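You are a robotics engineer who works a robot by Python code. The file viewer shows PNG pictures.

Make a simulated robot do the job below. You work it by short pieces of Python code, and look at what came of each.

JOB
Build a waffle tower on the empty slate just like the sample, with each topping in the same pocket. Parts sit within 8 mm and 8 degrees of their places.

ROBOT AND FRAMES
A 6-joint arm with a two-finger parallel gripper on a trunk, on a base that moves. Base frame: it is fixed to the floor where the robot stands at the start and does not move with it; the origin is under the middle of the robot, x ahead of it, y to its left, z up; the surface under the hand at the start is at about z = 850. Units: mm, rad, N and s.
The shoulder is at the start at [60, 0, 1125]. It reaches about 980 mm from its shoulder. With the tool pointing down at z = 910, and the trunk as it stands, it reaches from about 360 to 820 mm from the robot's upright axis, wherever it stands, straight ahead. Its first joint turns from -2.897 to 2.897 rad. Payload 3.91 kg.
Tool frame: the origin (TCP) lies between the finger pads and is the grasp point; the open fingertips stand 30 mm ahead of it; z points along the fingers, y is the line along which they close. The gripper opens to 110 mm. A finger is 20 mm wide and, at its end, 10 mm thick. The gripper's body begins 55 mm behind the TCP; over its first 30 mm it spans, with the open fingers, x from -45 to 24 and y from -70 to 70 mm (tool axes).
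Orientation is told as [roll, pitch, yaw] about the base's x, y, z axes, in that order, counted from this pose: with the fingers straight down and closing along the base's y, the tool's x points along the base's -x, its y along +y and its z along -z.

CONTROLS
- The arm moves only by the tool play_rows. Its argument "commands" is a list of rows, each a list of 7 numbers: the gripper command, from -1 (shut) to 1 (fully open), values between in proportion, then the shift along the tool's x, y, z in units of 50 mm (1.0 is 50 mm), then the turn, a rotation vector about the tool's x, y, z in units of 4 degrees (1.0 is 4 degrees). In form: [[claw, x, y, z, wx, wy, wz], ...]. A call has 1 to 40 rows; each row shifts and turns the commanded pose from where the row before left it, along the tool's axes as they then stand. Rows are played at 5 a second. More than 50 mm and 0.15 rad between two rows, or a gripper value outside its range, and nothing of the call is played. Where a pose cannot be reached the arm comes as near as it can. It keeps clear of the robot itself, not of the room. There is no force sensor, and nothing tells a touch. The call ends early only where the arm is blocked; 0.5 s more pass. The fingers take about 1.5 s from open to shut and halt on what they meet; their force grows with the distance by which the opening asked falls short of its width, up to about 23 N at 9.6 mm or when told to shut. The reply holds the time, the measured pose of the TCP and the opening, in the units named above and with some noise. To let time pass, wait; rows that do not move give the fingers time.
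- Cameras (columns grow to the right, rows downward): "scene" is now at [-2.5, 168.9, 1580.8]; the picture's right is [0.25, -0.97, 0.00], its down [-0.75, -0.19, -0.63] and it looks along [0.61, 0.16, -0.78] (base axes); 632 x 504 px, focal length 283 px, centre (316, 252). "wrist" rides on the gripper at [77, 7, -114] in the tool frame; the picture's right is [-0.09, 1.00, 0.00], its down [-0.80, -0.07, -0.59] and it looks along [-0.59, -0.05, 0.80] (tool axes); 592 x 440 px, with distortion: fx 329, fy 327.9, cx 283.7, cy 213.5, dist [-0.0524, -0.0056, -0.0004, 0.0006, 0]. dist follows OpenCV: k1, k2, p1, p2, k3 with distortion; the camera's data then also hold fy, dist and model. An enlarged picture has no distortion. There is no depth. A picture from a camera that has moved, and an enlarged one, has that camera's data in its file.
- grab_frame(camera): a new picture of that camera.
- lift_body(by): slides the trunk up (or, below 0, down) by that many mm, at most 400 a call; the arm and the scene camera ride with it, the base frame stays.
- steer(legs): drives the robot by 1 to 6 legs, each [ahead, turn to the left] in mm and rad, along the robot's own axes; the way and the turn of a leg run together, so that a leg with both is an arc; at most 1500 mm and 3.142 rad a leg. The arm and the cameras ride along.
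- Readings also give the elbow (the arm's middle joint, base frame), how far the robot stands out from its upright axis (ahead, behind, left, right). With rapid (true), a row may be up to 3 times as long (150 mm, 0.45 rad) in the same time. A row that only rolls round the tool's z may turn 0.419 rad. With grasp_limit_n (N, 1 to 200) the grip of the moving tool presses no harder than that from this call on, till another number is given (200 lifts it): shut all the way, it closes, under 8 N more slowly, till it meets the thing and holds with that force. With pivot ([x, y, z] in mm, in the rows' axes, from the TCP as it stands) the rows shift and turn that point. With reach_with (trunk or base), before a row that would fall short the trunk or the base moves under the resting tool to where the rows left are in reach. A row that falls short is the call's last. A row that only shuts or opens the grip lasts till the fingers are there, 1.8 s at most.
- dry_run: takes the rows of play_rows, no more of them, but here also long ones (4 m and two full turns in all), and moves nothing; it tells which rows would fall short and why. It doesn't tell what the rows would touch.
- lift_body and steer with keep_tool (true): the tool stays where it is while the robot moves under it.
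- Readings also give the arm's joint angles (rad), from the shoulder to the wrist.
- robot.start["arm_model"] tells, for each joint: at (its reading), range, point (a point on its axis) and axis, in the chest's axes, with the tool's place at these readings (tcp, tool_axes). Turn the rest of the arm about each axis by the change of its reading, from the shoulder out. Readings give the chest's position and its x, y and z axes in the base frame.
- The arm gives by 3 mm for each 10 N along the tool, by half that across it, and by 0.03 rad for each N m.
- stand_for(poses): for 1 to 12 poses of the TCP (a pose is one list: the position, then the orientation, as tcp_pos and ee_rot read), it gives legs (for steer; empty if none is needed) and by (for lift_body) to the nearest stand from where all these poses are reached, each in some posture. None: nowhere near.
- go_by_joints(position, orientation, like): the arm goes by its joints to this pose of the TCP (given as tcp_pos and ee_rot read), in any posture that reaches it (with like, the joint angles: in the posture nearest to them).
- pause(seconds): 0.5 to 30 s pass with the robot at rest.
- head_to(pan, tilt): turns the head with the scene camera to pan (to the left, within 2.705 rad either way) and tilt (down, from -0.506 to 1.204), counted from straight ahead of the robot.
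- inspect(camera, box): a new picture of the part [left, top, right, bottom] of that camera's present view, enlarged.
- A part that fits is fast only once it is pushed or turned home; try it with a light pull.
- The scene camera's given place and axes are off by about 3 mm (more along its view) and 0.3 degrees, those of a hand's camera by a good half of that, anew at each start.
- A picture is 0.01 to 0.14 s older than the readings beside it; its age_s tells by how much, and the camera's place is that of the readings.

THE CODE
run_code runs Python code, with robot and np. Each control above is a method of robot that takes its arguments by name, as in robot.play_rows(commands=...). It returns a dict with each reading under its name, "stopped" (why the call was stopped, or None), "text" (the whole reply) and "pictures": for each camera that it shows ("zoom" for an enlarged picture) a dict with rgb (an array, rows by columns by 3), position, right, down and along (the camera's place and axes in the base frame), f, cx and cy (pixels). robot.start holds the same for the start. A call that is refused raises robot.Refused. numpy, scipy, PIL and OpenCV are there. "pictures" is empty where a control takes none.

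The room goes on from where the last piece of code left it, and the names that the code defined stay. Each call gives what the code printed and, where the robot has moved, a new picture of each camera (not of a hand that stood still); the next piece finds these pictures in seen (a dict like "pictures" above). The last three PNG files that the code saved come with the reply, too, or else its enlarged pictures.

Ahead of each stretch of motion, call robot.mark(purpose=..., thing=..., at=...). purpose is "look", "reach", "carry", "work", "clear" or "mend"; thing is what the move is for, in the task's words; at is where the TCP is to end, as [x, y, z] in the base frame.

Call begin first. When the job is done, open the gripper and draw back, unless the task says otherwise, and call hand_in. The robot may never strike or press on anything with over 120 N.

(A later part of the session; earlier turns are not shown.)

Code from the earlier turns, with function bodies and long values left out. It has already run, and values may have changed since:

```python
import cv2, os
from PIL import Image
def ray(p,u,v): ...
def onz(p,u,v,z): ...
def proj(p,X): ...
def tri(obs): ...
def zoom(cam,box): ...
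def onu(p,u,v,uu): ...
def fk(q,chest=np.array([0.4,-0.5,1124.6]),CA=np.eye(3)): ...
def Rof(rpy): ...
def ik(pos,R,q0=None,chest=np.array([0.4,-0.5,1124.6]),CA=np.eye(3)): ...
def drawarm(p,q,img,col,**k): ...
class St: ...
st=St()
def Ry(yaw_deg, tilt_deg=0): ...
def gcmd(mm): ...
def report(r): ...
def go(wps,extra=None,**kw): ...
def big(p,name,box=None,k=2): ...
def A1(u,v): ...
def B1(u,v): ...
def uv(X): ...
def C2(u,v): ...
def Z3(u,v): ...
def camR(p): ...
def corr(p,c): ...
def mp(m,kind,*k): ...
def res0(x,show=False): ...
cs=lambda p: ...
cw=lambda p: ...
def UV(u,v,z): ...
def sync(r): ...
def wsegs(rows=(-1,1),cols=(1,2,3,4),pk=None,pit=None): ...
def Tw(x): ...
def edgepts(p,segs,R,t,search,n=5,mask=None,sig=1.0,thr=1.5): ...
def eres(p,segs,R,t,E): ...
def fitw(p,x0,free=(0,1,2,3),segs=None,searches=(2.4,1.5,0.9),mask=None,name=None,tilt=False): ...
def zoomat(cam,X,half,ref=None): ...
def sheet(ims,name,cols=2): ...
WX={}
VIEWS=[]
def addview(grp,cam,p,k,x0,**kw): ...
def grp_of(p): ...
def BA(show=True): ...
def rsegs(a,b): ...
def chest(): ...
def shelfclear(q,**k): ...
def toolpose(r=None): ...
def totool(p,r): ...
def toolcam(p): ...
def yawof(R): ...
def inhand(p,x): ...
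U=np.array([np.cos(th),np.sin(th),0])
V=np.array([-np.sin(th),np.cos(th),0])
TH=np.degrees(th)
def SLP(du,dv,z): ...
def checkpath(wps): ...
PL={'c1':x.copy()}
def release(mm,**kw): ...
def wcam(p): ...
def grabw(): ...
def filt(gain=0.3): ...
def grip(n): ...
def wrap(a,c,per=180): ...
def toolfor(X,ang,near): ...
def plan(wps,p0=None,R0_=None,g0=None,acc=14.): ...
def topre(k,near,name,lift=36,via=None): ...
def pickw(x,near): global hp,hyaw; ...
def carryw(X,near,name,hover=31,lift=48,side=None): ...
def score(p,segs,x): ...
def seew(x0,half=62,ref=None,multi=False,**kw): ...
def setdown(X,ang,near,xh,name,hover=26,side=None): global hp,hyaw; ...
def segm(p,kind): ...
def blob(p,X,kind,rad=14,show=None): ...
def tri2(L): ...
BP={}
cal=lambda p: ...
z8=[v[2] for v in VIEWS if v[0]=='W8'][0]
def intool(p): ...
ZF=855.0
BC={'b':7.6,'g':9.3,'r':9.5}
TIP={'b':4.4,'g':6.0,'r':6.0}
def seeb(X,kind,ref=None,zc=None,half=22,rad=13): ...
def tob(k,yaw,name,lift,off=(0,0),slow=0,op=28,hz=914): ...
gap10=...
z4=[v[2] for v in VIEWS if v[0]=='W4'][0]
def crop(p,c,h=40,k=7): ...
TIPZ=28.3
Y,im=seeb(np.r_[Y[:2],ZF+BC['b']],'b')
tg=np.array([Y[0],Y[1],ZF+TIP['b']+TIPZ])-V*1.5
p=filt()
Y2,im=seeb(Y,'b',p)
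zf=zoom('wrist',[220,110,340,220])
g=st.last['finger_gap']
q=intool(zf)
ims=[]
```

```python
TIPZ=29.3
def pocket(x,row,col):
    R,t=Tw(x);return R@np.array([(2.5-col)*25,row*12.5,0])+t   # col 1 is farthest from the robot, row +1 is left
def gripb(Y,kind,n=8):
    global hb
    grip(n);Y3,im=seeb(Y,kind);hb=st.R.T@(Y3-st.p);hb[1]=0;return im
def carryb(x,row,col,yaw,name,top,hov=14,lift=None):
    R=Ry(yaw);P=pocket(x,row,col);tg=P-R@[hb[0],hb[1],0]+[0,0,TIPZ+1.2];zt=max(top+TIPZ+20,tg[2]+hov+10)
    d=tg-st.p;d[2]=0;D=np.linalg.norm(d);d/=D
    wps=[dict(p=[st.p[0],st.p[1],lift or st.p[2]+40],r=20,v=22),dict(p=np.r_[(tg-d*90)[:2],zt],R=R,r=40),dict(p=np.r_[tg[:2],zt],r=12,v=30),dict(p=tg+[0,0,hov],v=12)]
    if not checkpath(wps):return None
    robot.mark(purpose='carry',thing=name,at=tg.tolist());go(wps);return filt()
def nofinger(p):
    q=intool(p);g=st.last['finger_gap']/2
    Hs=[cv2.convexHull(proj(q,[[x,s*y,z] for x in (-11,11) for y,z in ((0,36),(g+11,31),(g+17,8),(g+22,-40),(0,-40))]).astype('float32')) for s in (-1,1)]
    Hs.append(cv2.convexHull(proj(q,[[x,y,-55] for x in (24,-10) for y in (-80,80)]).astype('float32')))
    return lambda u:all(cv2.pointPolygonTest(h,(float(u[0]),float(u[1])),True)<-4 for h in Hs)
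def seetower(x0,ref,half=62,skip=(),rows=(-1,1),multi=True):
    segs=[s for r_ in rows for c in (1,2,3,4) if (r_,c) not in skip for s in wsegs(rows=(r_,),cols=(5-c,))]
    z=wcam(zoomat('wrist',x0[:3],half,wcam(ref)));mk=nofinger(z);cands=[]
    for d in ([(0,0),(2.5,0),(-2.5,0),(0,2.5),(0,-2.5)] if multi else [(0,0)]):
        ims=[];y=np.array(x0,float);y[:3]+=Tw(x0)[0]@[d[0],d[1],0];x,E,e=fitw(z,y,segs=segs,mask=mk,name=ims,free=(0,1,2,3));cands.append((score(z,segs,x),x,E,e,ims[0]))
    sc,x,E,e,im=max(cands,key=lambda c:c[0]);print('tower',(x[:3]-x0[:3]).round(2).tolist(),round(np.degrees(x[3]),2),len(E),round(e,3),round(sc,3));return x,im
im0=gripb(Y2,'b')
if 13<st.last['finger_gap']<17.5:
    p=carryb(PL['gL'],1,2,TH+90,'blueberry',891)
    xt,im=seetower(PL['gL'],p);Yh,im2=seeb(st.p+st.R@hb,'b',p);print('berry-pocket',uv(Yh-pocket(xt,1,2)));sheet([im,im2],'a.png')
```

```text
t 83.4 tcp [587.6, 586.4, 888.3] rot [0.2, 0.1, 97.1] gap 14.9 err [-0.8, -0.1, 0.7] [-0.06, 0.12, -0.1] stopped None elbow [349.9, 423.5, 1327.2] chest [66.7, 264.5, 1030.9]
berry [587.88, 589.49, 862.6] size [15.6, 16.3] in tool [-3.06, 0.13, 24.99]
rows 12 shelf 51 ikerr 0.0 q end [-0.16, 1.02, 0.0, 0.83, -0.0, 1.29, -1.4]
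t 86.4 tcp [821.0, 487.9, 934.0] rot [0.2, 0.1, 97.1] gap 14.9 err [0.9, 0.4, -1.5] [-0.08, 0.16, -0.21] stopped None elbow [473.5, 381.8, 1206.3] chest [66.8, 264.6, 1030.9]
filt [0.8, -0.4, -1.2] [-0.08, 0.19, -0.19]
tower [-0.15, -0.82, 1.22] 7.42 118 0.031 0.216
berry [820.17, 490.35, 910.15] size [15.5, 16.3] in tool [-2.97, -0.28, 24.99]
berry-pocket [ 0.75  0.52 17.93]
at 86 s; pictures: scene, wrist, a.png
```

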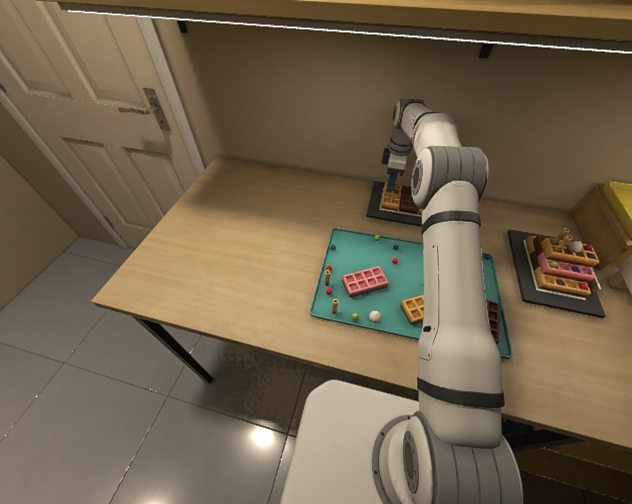

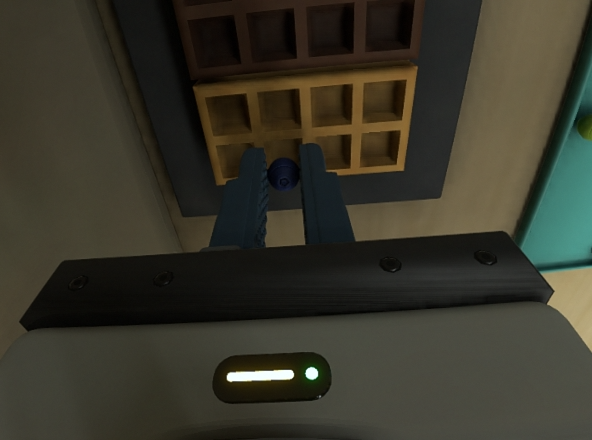

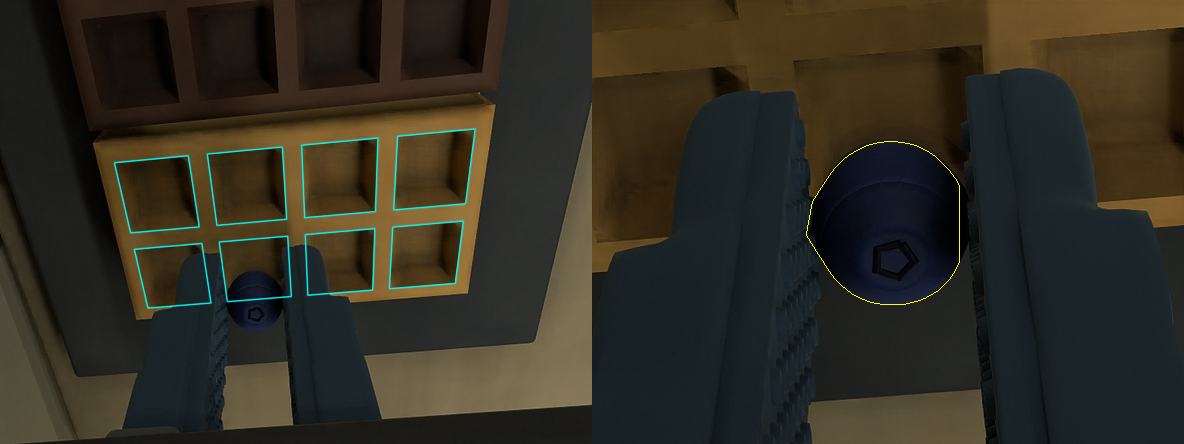

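```python
def putb(xt,row,col,name,kind,op=23,clear=0.8):
    P=pocket(xt,row,col);tg=P-st.R@[hb[0],hb[1],0]+[0,0,TIPZ+clear]
    robot.mark(purpose='carry',thing=name,at=tg.tolist())
    go([dict(p=tg+[0,0,6],v=6),dict(p=tg,v=4)])
    robot.mark(purpose='clear',thing=name,at=(tg+[0,0,25]).tolist())
    release(op);p=filt(0.2)
    return p
p=putb(xt,1,2,'blueberry','b')
xt2,im=seetower(xt,p,multi=False);print('tips over rim',st.p[2]-TIPZ-xt2[2])
Yh,im2=seeb(pocket(xt2,1,2)+[0,0,-2.4],'b',p);print('berry-pocket',uv(Yh-pocket(xt2,1,2)));sheet([im,im2],'a.png')
```

```text
t 87.2 tcp [819.9, 486.6, 924.6] rot [0.2, 0.1, 97.1] gap 14.9 err [0.0, -0.1, 2.3] [-0.05, 0.11, -0.16] stopped None elbow [472.6, 379.2, 1207.4] chest [66.8, 264.6, 1030.9]
t 87.8 tcp [820.2, 486.7, 924.1] rot [0.1, 0.0, 97.6] gap 23.5 err [0.3, 0.0, 1.8] [0.01, 0.06, 0.36] stopped None elbow [472.9, 378.9, 1202.8] chest [66.8, 264.5, 1030.9]
filt [0.2, 0.4, 1.1] [0.0, 0.07, 0.31]
tower [0.69, -0.12, -0.12] 6.99 98 0.024 0.219
tips over rim 1.1391643689811417
berry [821.0, 490.52, 889.69] size [15.6, 16.4] in tool [-3.59, -1.59, 32.84]
berry-pocket [ 0.83  0.89 -2.4 ]
at 88 s; pictures: scene, wrist, a.png
```

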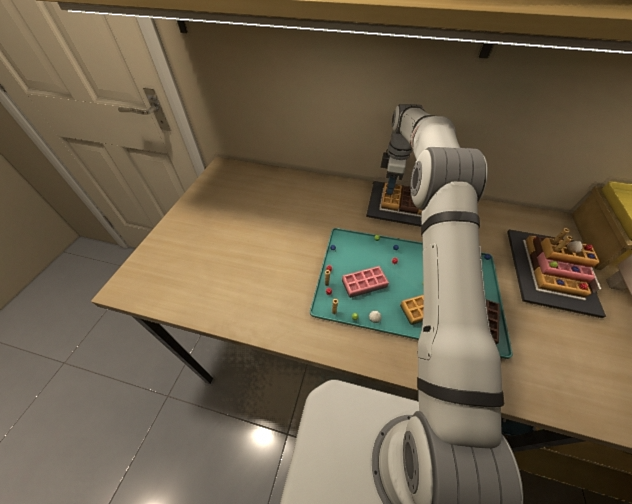

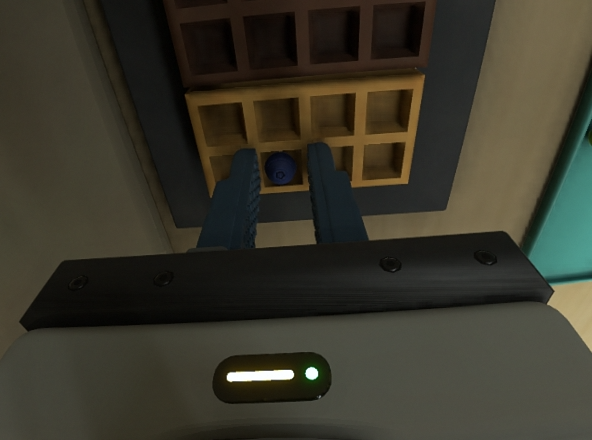

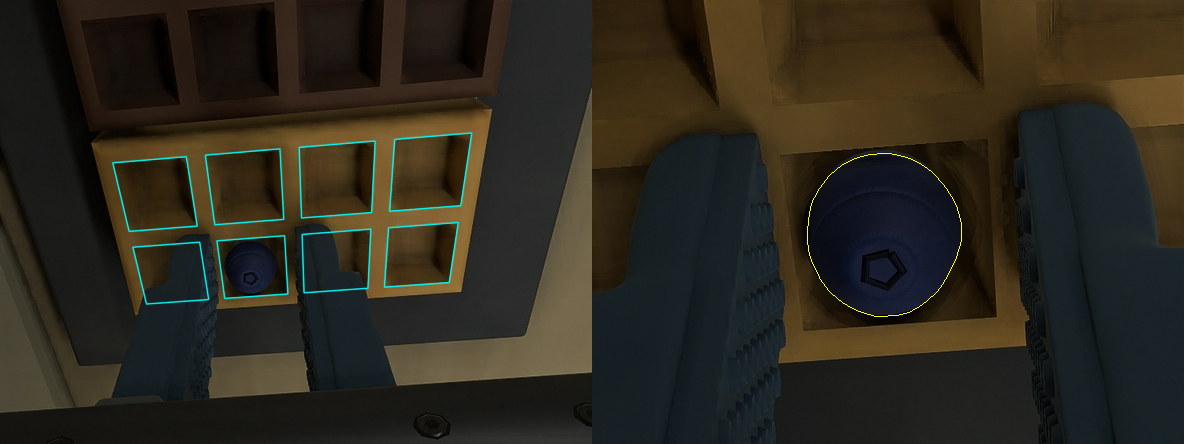

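```python
TIP={'b':4.8,'g':6.2,'r':6.2}
for k in BP: BP[k][:2]+=[2.0,-0.5]
PL['gL'][:2]+=(xt[:2]-PL['gL'][:2])*0.4
def tob(k,yaw,name,lift,off=(0,0),slow=0,op=28,hz=910,via=None):
    X=BP[k].copy();X[2]=ZF+BC[k[0]];R=Ry(yaw);tg=np.array([X[0],X[1],hz])+U*off[0]+V*off[1]
    d=st.p-tg;d[2]=0;d/=np.linalg.norm(d)
    wps=([dict(p=st.p+[0,0,slow],v=10)] if slow else [])+[dict(p=st.p+[0,0,lift],r=10,v=18)]+(via or [])+[dict(p=tg+d*14+[0,0,18],R=R,g=gcmd(op),r=25),dict(p=tg,v=18)]
    if not checkpath(wps):return None,None
    robot.mark(purpose='reach',thing=name,at=[tg[0],tg[1],ZF+TIP[k[0]]+TIPZ])
    go(wps);p=filt();print('expected',X);return seeb(X,k[0],p)
Y,im=tob('r1',TH+90,'raspberry',24,off=(4,0),op=26)
Image.fromarray(im).save('a.png')
```

```text
rows 13 shelf 50 ikerr 0.0 q end [-0.57, 0.42, 0.0, 2.05, -0.0, 0.67, -1.0]
t 90.9 tcp [473.7, 567.6, 912.1] rot [0.1, 0.0, 97.6] gap 26.1 err [-1.6, -0.6, 2.1] [-0.01, 0.06, 0.3] stopped None elbow [273.4, 400.1, 1381.5] chest [66.5, 264.6, 1030.9]
filt [-1.8, -0.3, 1.8] [-0.01, 0.02, 0.29]
expected [471.34 567.65 864.5 ]
berry [471.34, 566.06, 864.5] size [15.3, 17.5] in tool [1.56, 3.64, 46.05]
at 91 s; pictures: scene, wrist, a.png
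```

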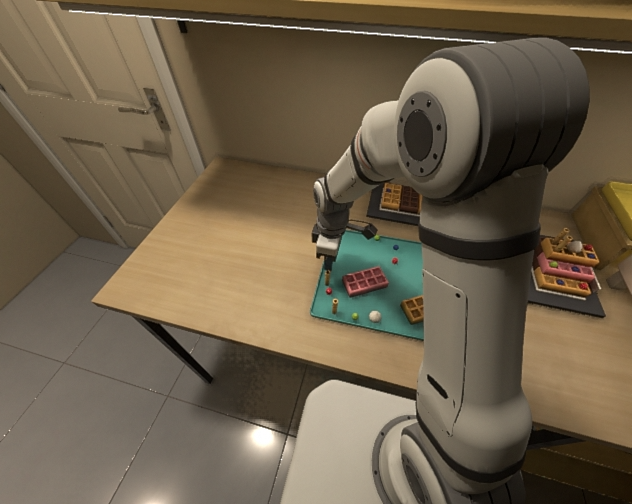

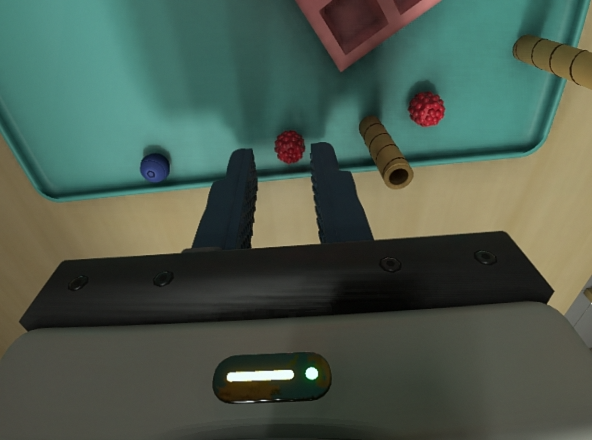

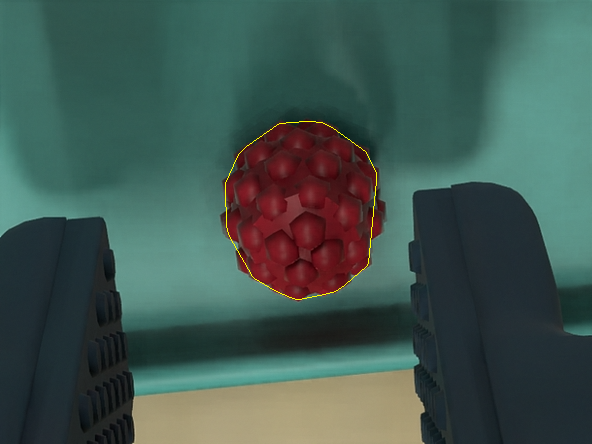

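```python
def pickb(Y,kind,name,off=(0,0),n=8):
    tg=np.array([Y[0],Y[1],ZF+TIP[kind]+TIPZ])+U*off[0]+V*off[1]
    robot.mark(purpose='reach',thing=name,at=tg.tolist())
    go([dict(p=tg+[0,0,13],v=7),dict(p=tg,v=6)]);p=filt();Y2,im=seeb(Y,kind,p)
    if Y2 is None or abs((st.R.T@(Y2-st.p))[1])>3.5: Image.fromarray(im).save('bad.png');return False
    gripb(Y2,kind,n);return 13<st.last['finger_gap']<18
def overp(k,row,col,yaw,name,kind,top,skip=(),rows=(-1,1),lift=None,**kw):
    p=carryb(PL[k],row,col,yaw,name,top,lift=lift,**kw)
    xt,im=seetower(PL[k],p,skip=skip,rows=rows);Yh,im2=seeb(st.p+st.R@hb,kind,p);print('berry-pocket',uv(Yh-pocket(xt,row,col)),'hb',hb);sheet([im,im2],'a.png');return xt,Yh
if pickb(Y,'r','raspberry'):
    xt,Yh=overp('gL',1,4,TH+90,'raspberry','r',897,skip=[(1,2)])
```

```text
t 92.0 tcp [470.7, 565.2, 889.8] rot [0.1, 0.0, 97.6] gap 26.1 err [-0.6, -0.9, -0.7] [-0.01, 0.11, 0.22] stopped None elbow [284.2, 406.7, 1373.1] chest [66.7, 264.6, 1030.9]
filt [-0.2, -1.1, 0.1] [-0.02, 0.08, 0.23]
berry [470.46, 566.35, 864.5] size [14.2, 18.2] in tool [-0.71, 0.73, 26.02]
t 93.4 tcp [470.7, 565.2, 889.9] rot [0.1, 0.0, 97.6] gap 16.4 err [-0.6, -0.5, -0.6] [-0.01, 0.08, 0.15] stopped None elbow [284.2, 406.7, 1373.1] chest [66.7, 264.5, 1030.9]
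berry [471.21, 566.49, 864.5] size [17.0, 18.2] in tool [-0.75, -0.03, 26.02]
rows 13 shelf 45 ikerr 0.0 q end [-0.18, 0.86, 0.0, 1.16, 0.0, 1.13, -1.38]
t 96.5 tcp [771.0, 482.9, 934.9] rot [-0.2, -0.2, 97.2] gap 16.3 err [0.9, -0.2, -0.6] [0.26, -0.2, -0.04] stopped None elbow [436.8, 373.5, 1268.5] chest [66.6, 264.5, 1030.9]
filt [0.4, -1.2, 0.1] [0.2, -0.24, -0.1]
tower [0.76, 0.12, 0.77] 7.34 114 0.03 0.232
berry [770.17, 483.08, 909.5] size [15.8, 18.4] in tool [-0.32, 0.05, 26.02]
berry-pocket [-0.7  -0.78 17.73] hb [-0.75  0.   26.02]
at 96 s; pictures: scene, wrist, a.png
```

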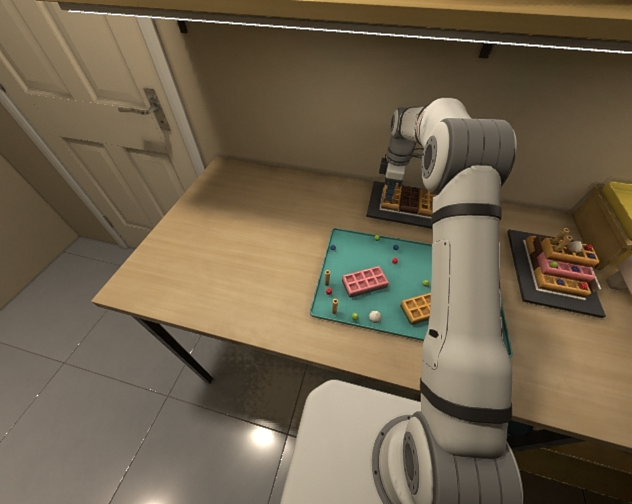

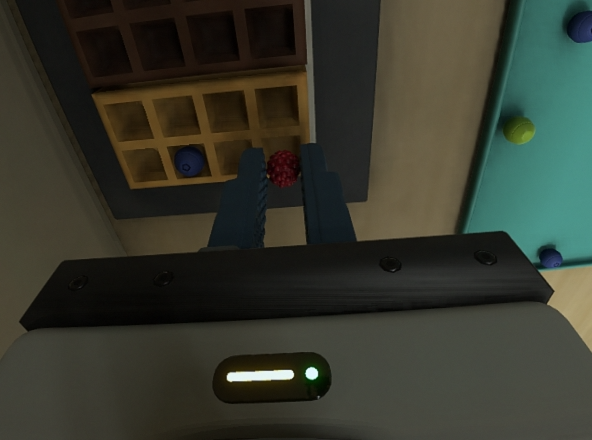

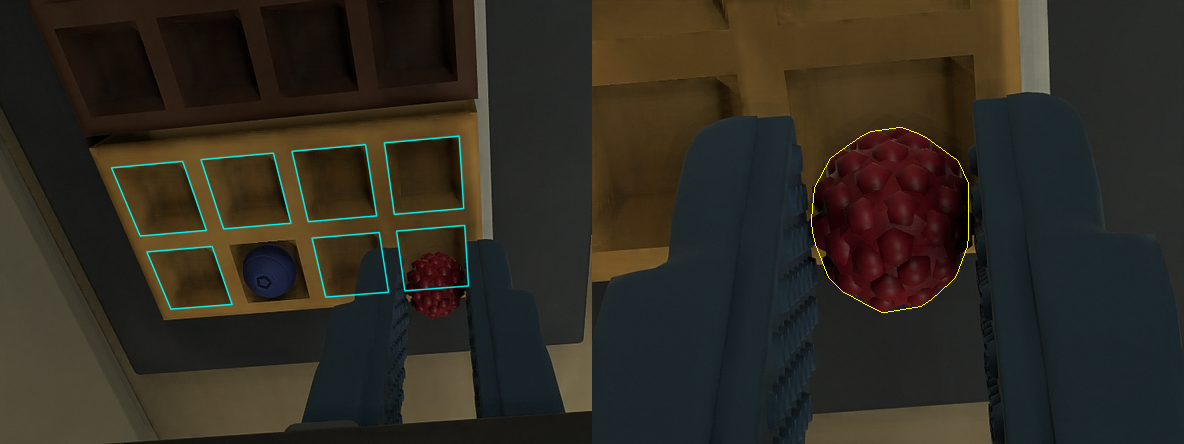

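```python
BR={'b':-2.4,'g':-0.7,'r':-0.5}
def putcheck(xt,row,col,name,kind,skip=(),rows=(-1,1),op=24,**kw):
    p=putb(xt,row,col,name,kind,op=op,**kw);xt2,im=seetower(xt,p,multi=False,skip=list(skip)+[(row,col)],rows=rows);print('tips over rim',round(st.p[2]-TIPZ-xt2[2],2))
    Yh,im2=seeb(pocket(xt2,row,col)+[0,0,BR[kind]],kind,p);sheet([im,im2],'put.png')
    if Yh is None:return False
    d=uv(Yh-pocket(xt2,row,col));print('berry-pocket',d);return np.abs(d[:2]).max()<3.2
if putcheck(xt,1,4,'raspberry','r',skip=[(1,2)]):
    Y,im=tob('b2',TH+90,'blueberry',24,off=(0,-1.5))
    if pickb(Y,'b','blueberry',off=(0,-1.0)):
        xt,Yh=overp('gR',-1,4,TH+90,'blueberry','b',900)
```

```text
t 97.6 tcp [770.9, 483.5, 922.4] rot [-0.2, -0.2, 97.2] gap 16.4 err [0.0, 0.3, 0.5] [0.2, -0.13, -0.01] stopped None elbow [441.2, 374.2, 1259.1] chest [66.7, 264.5, 1031.0]
t 98.2 tcp [771.1, 483.6, 922.5] rot [-0.2, -0.2, 97.2] gap 23.9 err [0.2, 0.4, 0.6] [0.19, -0.07, -0.01] stopped None elbow [441.2, 374.2, 1259.1] chest [66.7, 264.5, 1030.9]
filt [-0.1, 0.1, 0.5] [0.14, -0.09, -0.07]
tower [-0.83, -0.72, -0.29] 7.36 104 0.031 0.232
tips over rim 1.18
berry [770.1, 483.27, 890.99] size [16.3, 17.8] in tool [-0.1, 0.78, 30.98]
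berry-pocket [ 0.18  0.04 -0.5 ]
rows 11 shelf 49 ikerr 0.0 q end [-0.5, 0.54, 0.0, 1.84, -0.0, 0.77, -1.06]
t 100.9 tcp [545.3, 580.6, 910.3] rot [0.1, 0.1, 97.1] gap 28.1 err [-0.1, -1.4, 0.3] [-0.07, 0.11, -0.16] stopped None elbow [315.3, 413.0, 1358.7] chest [66.8, 264.6, 1030.9]
filt [-0.3, -1.3, 1.3] [-0.03, 0.12, -0.16]
expected [545.22 583.44 862.6 ]
berry [545.58, 582.88, 862.6] size [16.0, 16.4] in tool [-1.26, -0.46, 47.79]
t 102.0 tcp [546.1, 580.6, 888.2] rot [0.1, 0.0, 97.2] gap 28.1 err [0.4, -1.3, -0.9] [0.0, 0.02, 0.01] stopped None elbow [327.0, 418.8, 1345.6] chest [66.8, 264.6, 1030.9]
filt [-0.1, -1.1, -0.2] [-0.02, 0.03, -0.06]
berry [545.22, 582.85, 862.6] size [15.7, 16.5] in tool [-1.34, 0.25, 26.44]
t 103.7 tcp [546.0, 580.5, 888.2] rot [0.1, 0.0, 97.2] gap 15.2 err [0.3, -1.1, -0.8] [0.01, 0.01, 0.03] stopped None elbow [327.0, 418.8, 1345.6] chest [66.7, 264.6, 1030.9]
berry [545.54, 582.87, 862.6] size [17.0, 16.4] in tool [-1.32, -0.07, 26.44]
rows 14 shelf 38 ikerr 0.0 q end [0.03, 0.82, 0.0, 1.22, 0.0, 1.1, -1.59]
t 107.1 tcp [788.1, 344.1, 936.2] rot [0.1, 0.0, 97.2] gap 15.2 err [-0.2, 1.0, 0.7] [-0.01, 0.06, -0.04] stopped None elbow [444.8, 304.3, 1277.7] chest [66.8, 264.6, 1030.9]
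filt [-0.3, 0.9, 0.6] [-0.04, 0.1, -0.14]
tower [-0.15, -2.03, 0.34] 7.43 87 0.024 0.212
berry [788.27, 344.66, 909.24] size [15.2, 16.3] in tool [-1.29, -0.26, 26.44]
berry-pocket [ 0.58  2.3  17.89] hb [-1.32  0.   26.44]
at 107 s; pictures: scene, wrist, put.png, a.png
```

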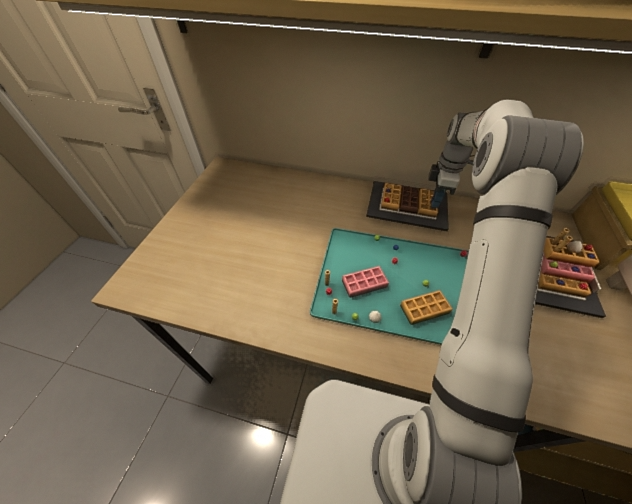

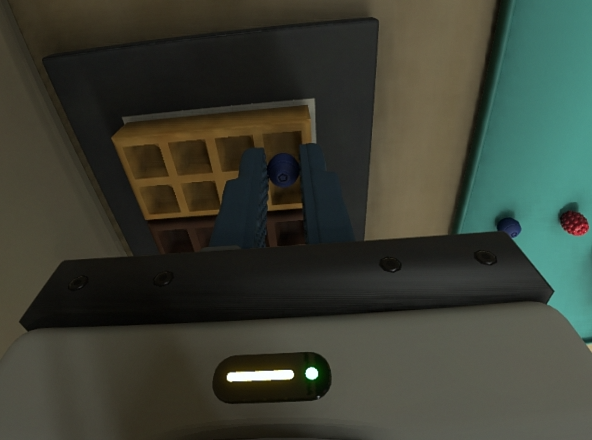

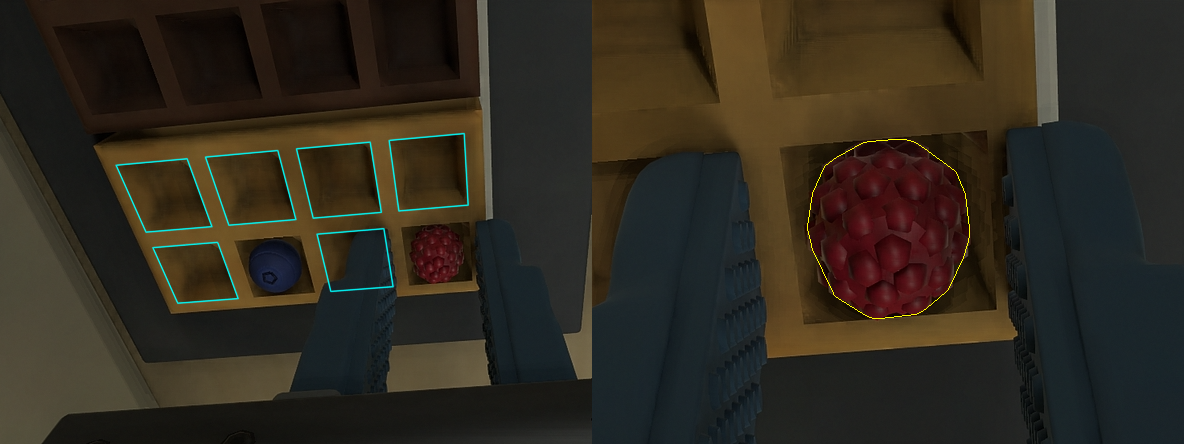

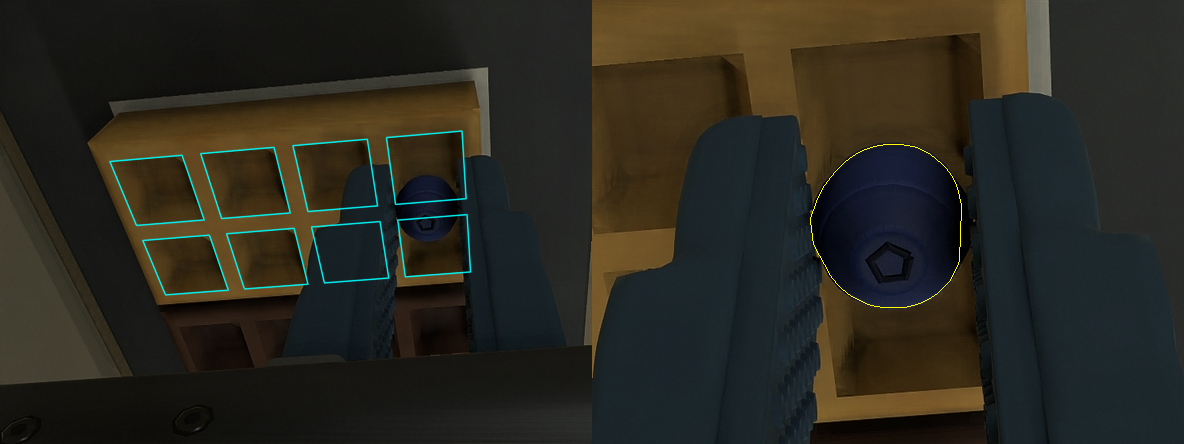

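```python
PL['gR'][:2]+=(xt[:2]-PL['gR'][:2])*0.5
if putcheck(xt,-1,4,'blueberry','b',op=23):
    Y,im=tob('r4',TH,'raspberry',24)
    if pickb(Y,'r','raspberry'):
        xt,Yh=overp('gR',-1,1,TH,'raspberry','r',900,skip=[(-1,4)])
```

```text
t 108.3 tcp [789.6, 341.5, 922.2] rot [0.1, 0.0, 97.1] gap 15.2 err [1.4, 0.5, 0.8] [0.0, 0.03, -0.11] stopped None elbow [448.5, 305.8, 1269.6] chest [66.8, 264.5, 1030.9]
t 109.1 tcp [789.8, 341.7, 922.1] rot [0.1, 0.0, 97.1] gap 23.5 err [1.6, 0.7, 0.7] [0.0, 0.03, -0.11] stopped None elbow [448.5, 305.8, 1269.6] chest [66.7, 264.5, 1030.9]
filt [2.0, 0.6, 1.3] [-0.04, 0.03, -0.13]
tower [0.09, 0.14, 0.31] 7.43 69 0.033 0.203
tips over rim 0.74
berry [787.85, 342.28, 889.26] size [15.4, 15.6] in tool [-1.26, 0.53, 32.44]
berry-pocket [-0.25 -0.13 -2.4 ]
rows 17 shelf 43 ikerr 0.0 q end [0.21, 0.57, 0.0, 1.78, 0.0, 0.79, -0.2]
t 112.9 tcp [662.5, 236.2, 909.7] rot [0.0, -0.2, 7.4] gap 28.5 err [0.2, 1.1, -0.3] [0.03, -0.23, 0.18] stopped None elbow [374.5, 253.1, 1346.1] chest [66.9, 264.4, 1030.9]
filt [0.2, 0.7, 0.3] [0.01, -0.22, 0.13]
expected [662.28 235.11 864.5 ]
berry [660.15, 234.1, 864.5] size [16.3, 17.6] in tool [2.38, -0.92, 45.58]
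t 114.2 tcp [660.6, 234.2, 889.7] rot [-0.1, -0.1, 7.4] gap 28.5 err [0.4, 0.1, -0.8] [-0.1, -0.06, 0.14] stopped None elbow [383.6, 254.0, 1339.3] chest [66.7, 264.5, 1030.9]
filt [-0.7, 0.0, -0.5] [-0.07, -0.06, 0.12]
berry [661.12, 233.56, 864.5] size [13.9, 16.8] in tool [-1.07, -0.68, 25.85]
t 115.5 tcp [661.1, 234.3, 890.0] rot [-0.1, -0.1, 7.4] gap 16.5 err [1.2, 0.2, -0.3] [-0.08, -0.05, 0.1] stopped None elbow [383.6, 254.0, 1339.3] chest [66.7, 264.5, 1030.9]
berry [660.3, 233.69, 864.5] size [12.6, 18.2] in tool [-0.28, -0.45, 25.85]
rows 12 shelf 42 ikerr 0.0 q end [0.03, 1.08, 0.0, 0.71, -0.0, 1.35, -0.02]
t 118.4 tcp [862.6, 352.9, 934.4] rot [-0.1, -0.1, 7.4] gap 16.4 err [0.5, -0.0, -1.1] [-0.1, -0.13, 0.18] stopped None elbow [492.7, 311.5, 1184.7] chest [66.8, 264.5, 1030.9]
filt [-0.6, -0.3, -0.8] [-0.02, -0.12, 0.14]
tower [-0.11, 0.9, 1.79] 7.1 99 0.036 0.231
berry [862.02, 352.79, 909.41] size [16.1, 18.4] in tool [-0.05, -0.03, 25.85]
berry-pocket [-0.37 -0.86 16.62] hb [-0.28  0.   25.85]
at 118 s; pictures: scene, wrist, put.png, a.png
```

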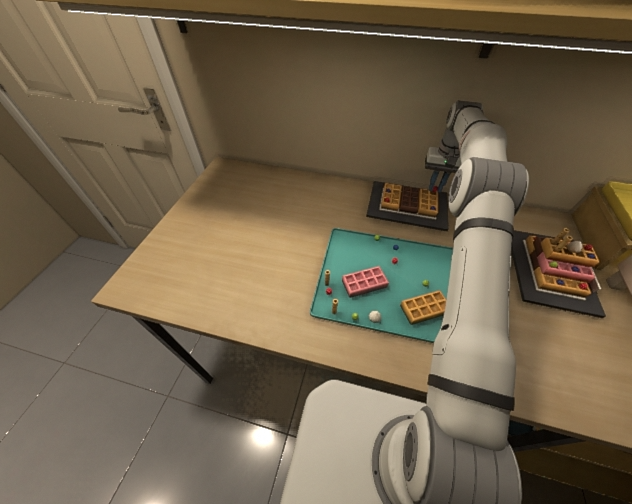

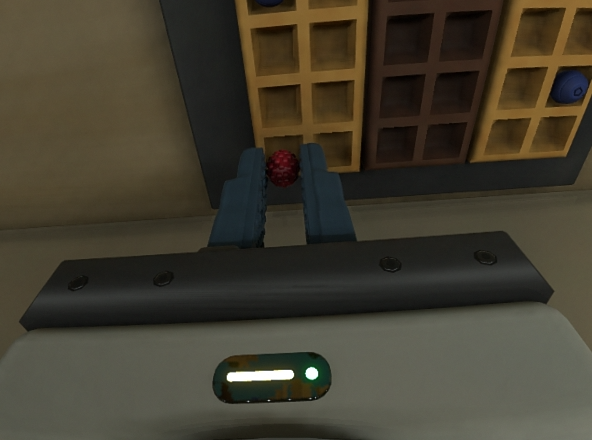

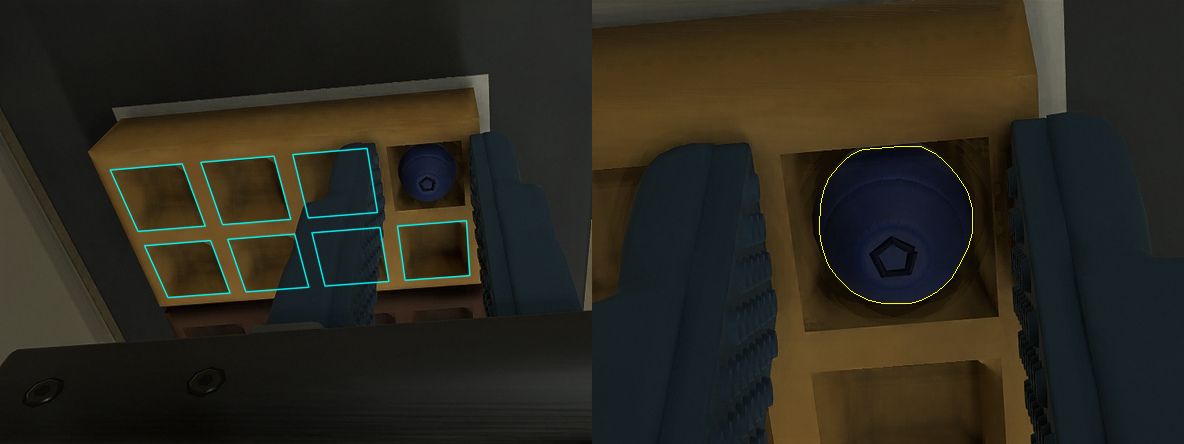

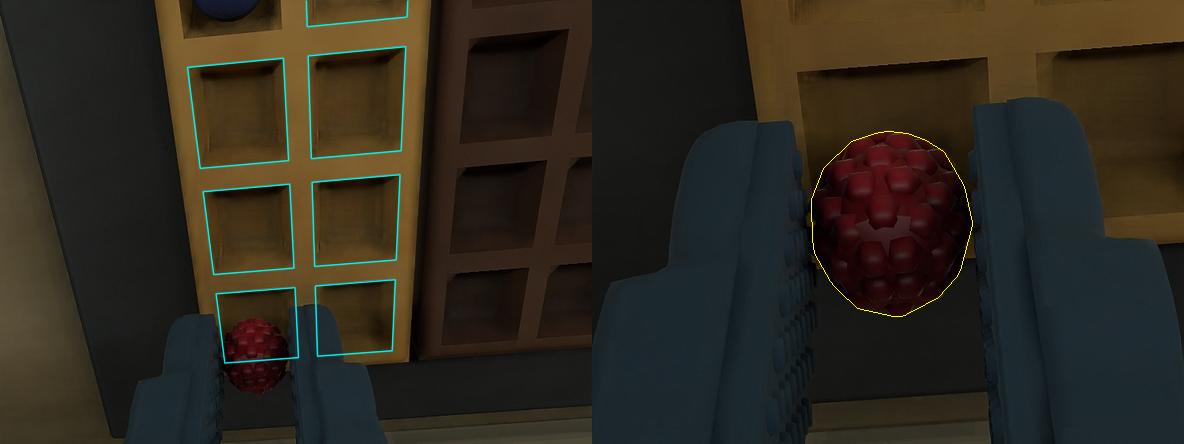

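```python
hb[0]=-0.1
if putcheck(xt,-1,1,'raspberry','r',skip=[(-1,4)]):
    Y,im=tob('gr1',TH,'grape',30,off=(-1.5,0))
    if pickb(Y,'g','grape',off=(-1,0)):
        xt,Yh=overp('gR',-1,3,TH,'grape','g',902,skip=[(-1,4),(-1,1)])
```

```text
t 119.3 tcp [862.5, 353.8, 922.6] rot [-0.1, -0.1, 7.4] gap 16.4 err [0.3, 0.1, -0.3] [-0.09, -0.09, 0.13] stopped None elbow [495.9, 311.2, 1182.2] chest [66.9, 264.5, 1030.9]
t 119.8 tcp [863.4, 355.7, 921.8] rot [-0.1, -0.1, 7.4] gap 24.5 err [1.2, 2.0, -1.1] [-0.09, -0.09, 0.13] stopped None elbow [494.9, 314.9, 1185.4] chest [66.8, 264.5, 1030.9]
filt [0.0, 1.4, 0.0] [-0.05, -0.06, 0.17]
tower [0.02, -1.31, -0.88] 7.12 89 0.028 0.228
tips over rim 1.68
berry [862.55, 353.3, 891.42] size [16.2, 18.0] in tool [-0.26, -0.69, 31.48]
berry-pocket [ 0.37  0.86 -0.5 ]
rows 12 shelf 44 ikerr 0.0 q end [-0.25, 0.58, 0.0, 1.77, -0.0, 0.8, 0.26]
t 122.6 tcp [627.7, 477.1, 910.4] rot [-0.1, -0.2, 7.4] gap 27.9 err [-0.3, 1.6, 0.4] [-0.08, -0.24, 0.18] stopped None elbow [358.7, 364.4, 1348.9] chest [66.8, 264.6, 1030.9]
filt [-1.7, 1.7, 0.7] [-0.03, -0.22, 0.18]
expected [629.52 475.71 864.3 ]
berry [629.03, 473.79, 864.3] size [15.3, 16.9] in tool [-1.15, -2.4, 45.91]
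t 123.9 tcp [629.2, 474.1, 890.6] rot [-0.1, -0.2, 7.4] gap 27.9 err [1.2, 0.4, 0.1] [-0.08, -0.17, 0.12] stopped None elbow [363.9, 367.5, 1338.0] chest [66.7, 264.5, 1030.9]
filt [0.5, -0.0, 0.2] [-0.04, -0.15, 0.12]
berry [628.11, 474.88, 864.3] size [13.3, 17.2] in tool [-0.04, 1.23, 26.25]
t 125.6 tcp [628.7, 474.2, 889.2] rot [-0.2, 0.1, 7.4] gap 15.6 err [0.5, 0.5, -1.4] [-0.16, 0.15, 0.09] stopped None elbow [369.0, 370.4, 1338.3] chest [66.7, 264.5, 1031.0]
berry [628.02, 474.19, 864.3] size [14.2, 17.1] in tool [0.14, 0.56, 26.25]
rows 12 shelf 39 ikerr 0.0 q end [0.03, 0.9, 0.0, 1.08, 0.0, 1.17, -0.02]
t 128.4 tcp [813.8, 345.7, 934.4] rot [-0.1, 0.3, 7.0] gap 15.1 err [0.8, -0.9, -1.1] [-0.16, 0.33, -0.22] stopped None elbow [460.9, 308.4, 1246.4] chest [66.8, 264.5, 1030.9]
filt [0.4, -1.0, -0.5] [-0.11, 0.4, -0.32]
tower [-75.21, -8.82, 1.97] 7.08 27 0.039 0.21
berry [811.67, 346.26, 909.11] size [14.8, 16.5] in tool [1.36, 0.16, 26.26]
berry-pocket [74.59 -0.98 16.14] hb [ 0.14  0.   26.25]
at 128 s; pictures: scene, wrist, put.png, a.png
```

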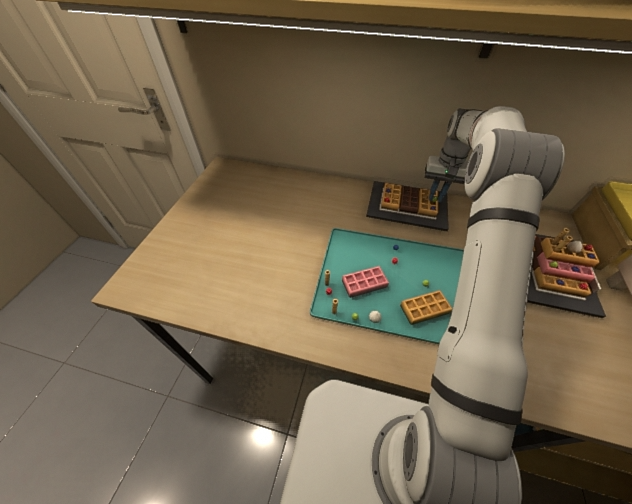

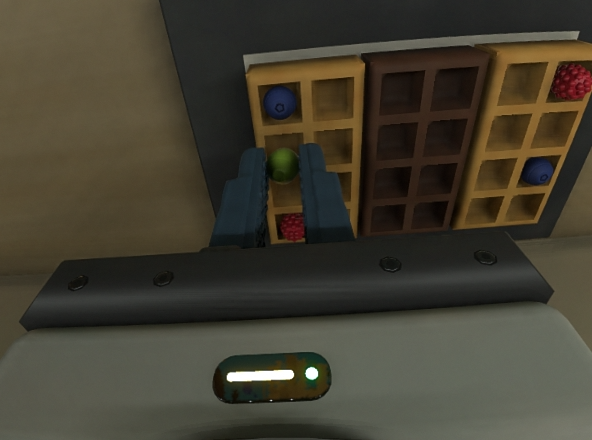

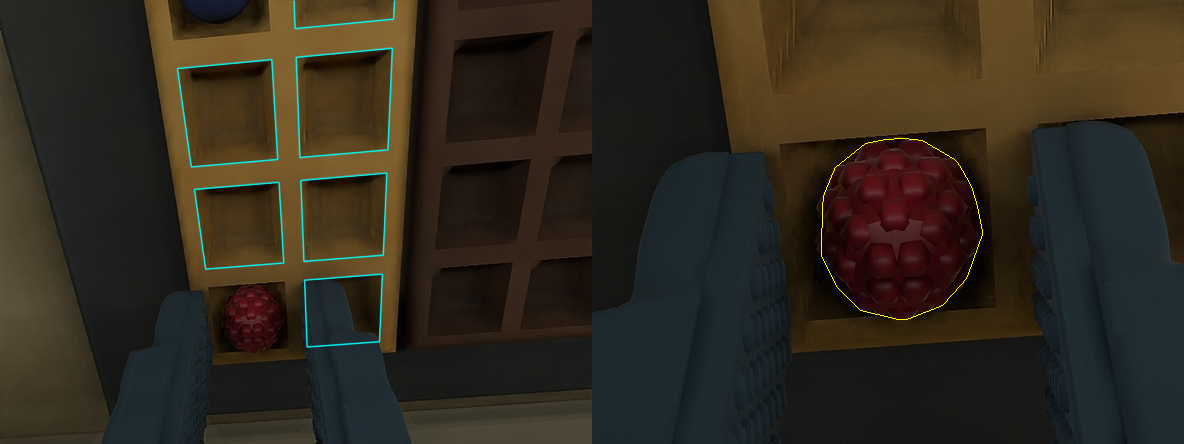

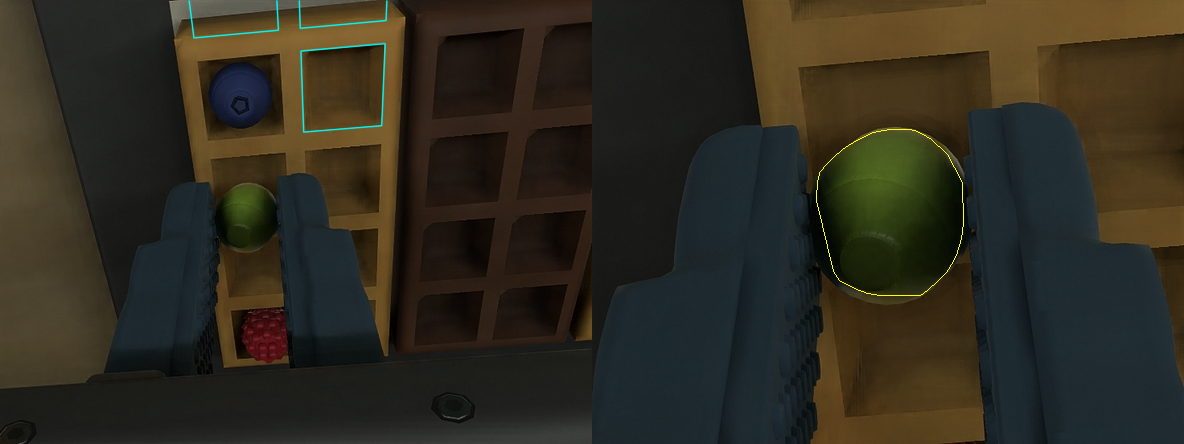

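```python
def seetower(x0,ref,half=62,skip=(),rows=(-1,1),multi=True):
    segs=[s for r_ in rows for c in (1,2,3,4) if (r_,c) not in skip for s in wsegs(rows=(r_,),cols=(5-c,))]
    z=wcam(zoomat('wrist',x0[:3],half,wcam(ref)));mk=nofinger(z);cands=[]
    for d in ([(0,0),(2,0),(-2,0),(0,2),(0,-2)] if multi else [(0,0)]):
        for dz in (0,1.5):
            ims=[];y=np.array(x0,float);y[:3]+=Tw(x0)[0]@[d[0],d[1],dz]
            try:x,E,e=fitw(z,y,segs=segs,mask=mk,name=ims,free=(0,1,2,3))
            except Exception as ex:continue
            if np.abs(x[:3]-x0[:3]).max()<5.5:cands.append((score(z,segs,x)-0.3*e,x,E,e,ims[0]))
    sc,x,E,e,im=max(cands,key=lambda c:c[0]);print('tower',(x[:3]-x0[:3]).round(2).tolist(),round(np.degrees(x[3]),2),len(E),round(e,3),round(sc,3));return x,im
p=grabw();xt,im=seetower(PL['gR'],p,skip=[(-1,4),(-1,1)]);hb[0]=0.7;print(uv(st.p+st.R@hb-pocket(xt,-1,3)))
assert np.abs(xt[:3]-PL['gR'][:3]).max()<3.5
print(putcheck(xt,-1,3,'grape','g',skip=[(-1,4),(-1,1)],op=23))
```

```text
tower [-0.58, 0.77, 1.42] 7.46 37 0.028 0.177
[-0.08 -1.13 16.69]
t 129.2 tcp [815.0, 347.6, 923.0] rot [0.0, 0.5, 6.9] gap 15.1 err [2.0, 0.2, 0.5] [-0.02, 0.34, -0.3] stopped None elbow [465.0, 310.0, 1246.3] chest [66.8, 264.5, 1031.0]
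t 129.9 tcp [814.9, 347.4, 923.1] rot [0.1, 0.2, 7.3] gap 23.2 err [1.9, -0.0, 0.6] [0.07, 0.06, 0.16] stopped None elbow [465.0, 310.0, 1246.3] chest [66.5, 264.5, 1031.0]
filt [1.3, -0.3, 0.3] [0.05, 0.05, 0.11]
tower [-0.35, 0.24, -0.05] 7.39 26 0.023 0.162
tips over rim 0.91
berry [812.19, 348.92, 891.67] size [15.8, 16.7] in tool [0.76, 1.7, 30.91]
berry-pocket [ 0.45  1.31 -0.7 ]
True
at 130 s; pictures: scene, wrist, put.png
```

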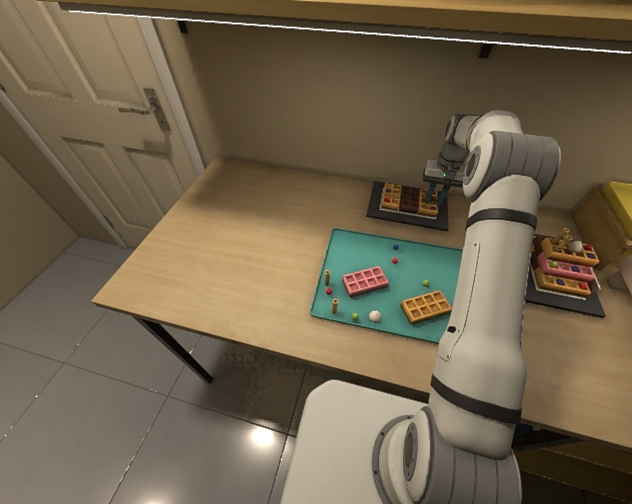

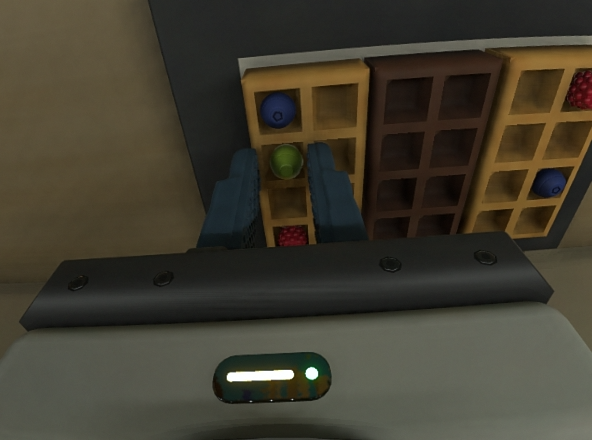

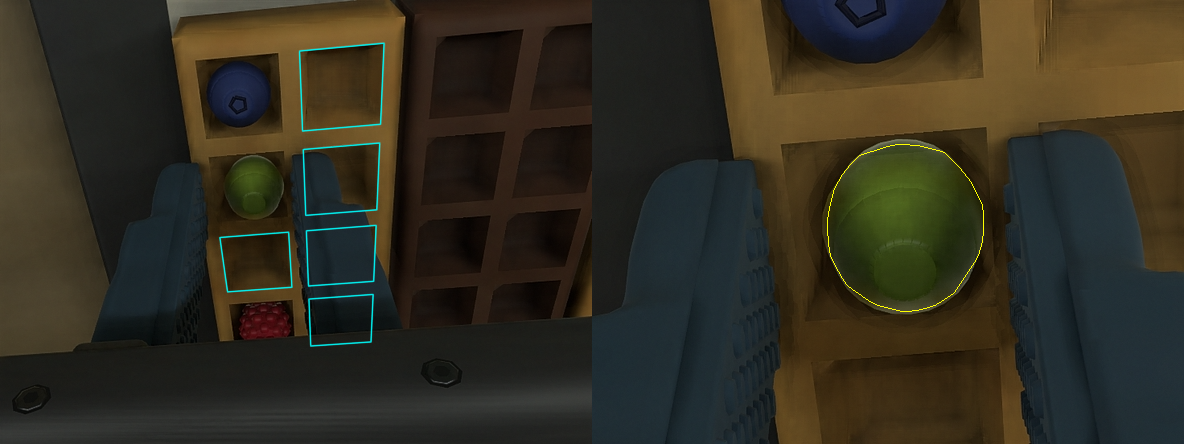

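```python
def topre(k,near,name,lift=24,slow=0,via=None):
    c=WX[k].copy();c[:2]+=[1.5,-0.5];R=Ry(wrap(np.degrees(c[3])+90,near));tg=np.array([c[0],c[1],925])
    d=st.p-tg;d[2]=0;d/=np.linalg.norm(d)
    wps=([dict(p=st.p+[0,0,slow],v=10)] if slow else [])+[dict(p=st.p+[0,0,lift],r=10,v=18)]+(via or [])+[dict(p=tg+d*15+[0,0,16],R=R,g=1,r=25),dict(p=tg,v=20)]
    if not checkpath(wps):return None
    robot.mark(purpose='reach',thing=name,at=[c[0],c[1],891])
    r=go(wps);p=filt();x,im=seew(c,62,p,multi=True);print(c);Image.fromarray(im).save('a.png');return x
x=topre('c2',89,'chocolate waffle',lift=26)
```

```text
rows 16 shelf 39 ikerr 0.0 q end [0.41, 0.2, 0.0, 2.35, -0.0, 0.59, -1.83]
t 133.5 tcp [465.8, 174.2, 925.8] rot [0.1, -0.2, 89.0] gap 110.2 err [0.3, -1.8, 0.8] [0.23, 0.05, -0.14] stopped None elbow [239.2, 239.6, 1417.4] chest [66.8, 264.5, 1030.9]
filt [0.3, -2.1, 0.5] [0.18, 0.06, -0.22]
[(0.248, [465.9, 175.5, 879.9]), (0.21, [470.9, 175.6, 879.6]), (0.217, [460.8, 175.8, 879.6]), (0.165, [465.9, 179.2, 879.9]), (0.248, [465.9, 175.5, 879.9])]
waffle [465.86, 175.53, 879.91] [-0.63] 160 0.026 sc 0.248 in tool [-0.15, -0.23, 45.25]
[465.54 175.97 880.07  -0.01]
at 134 s; pictures: scene, wrist, a.png
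```

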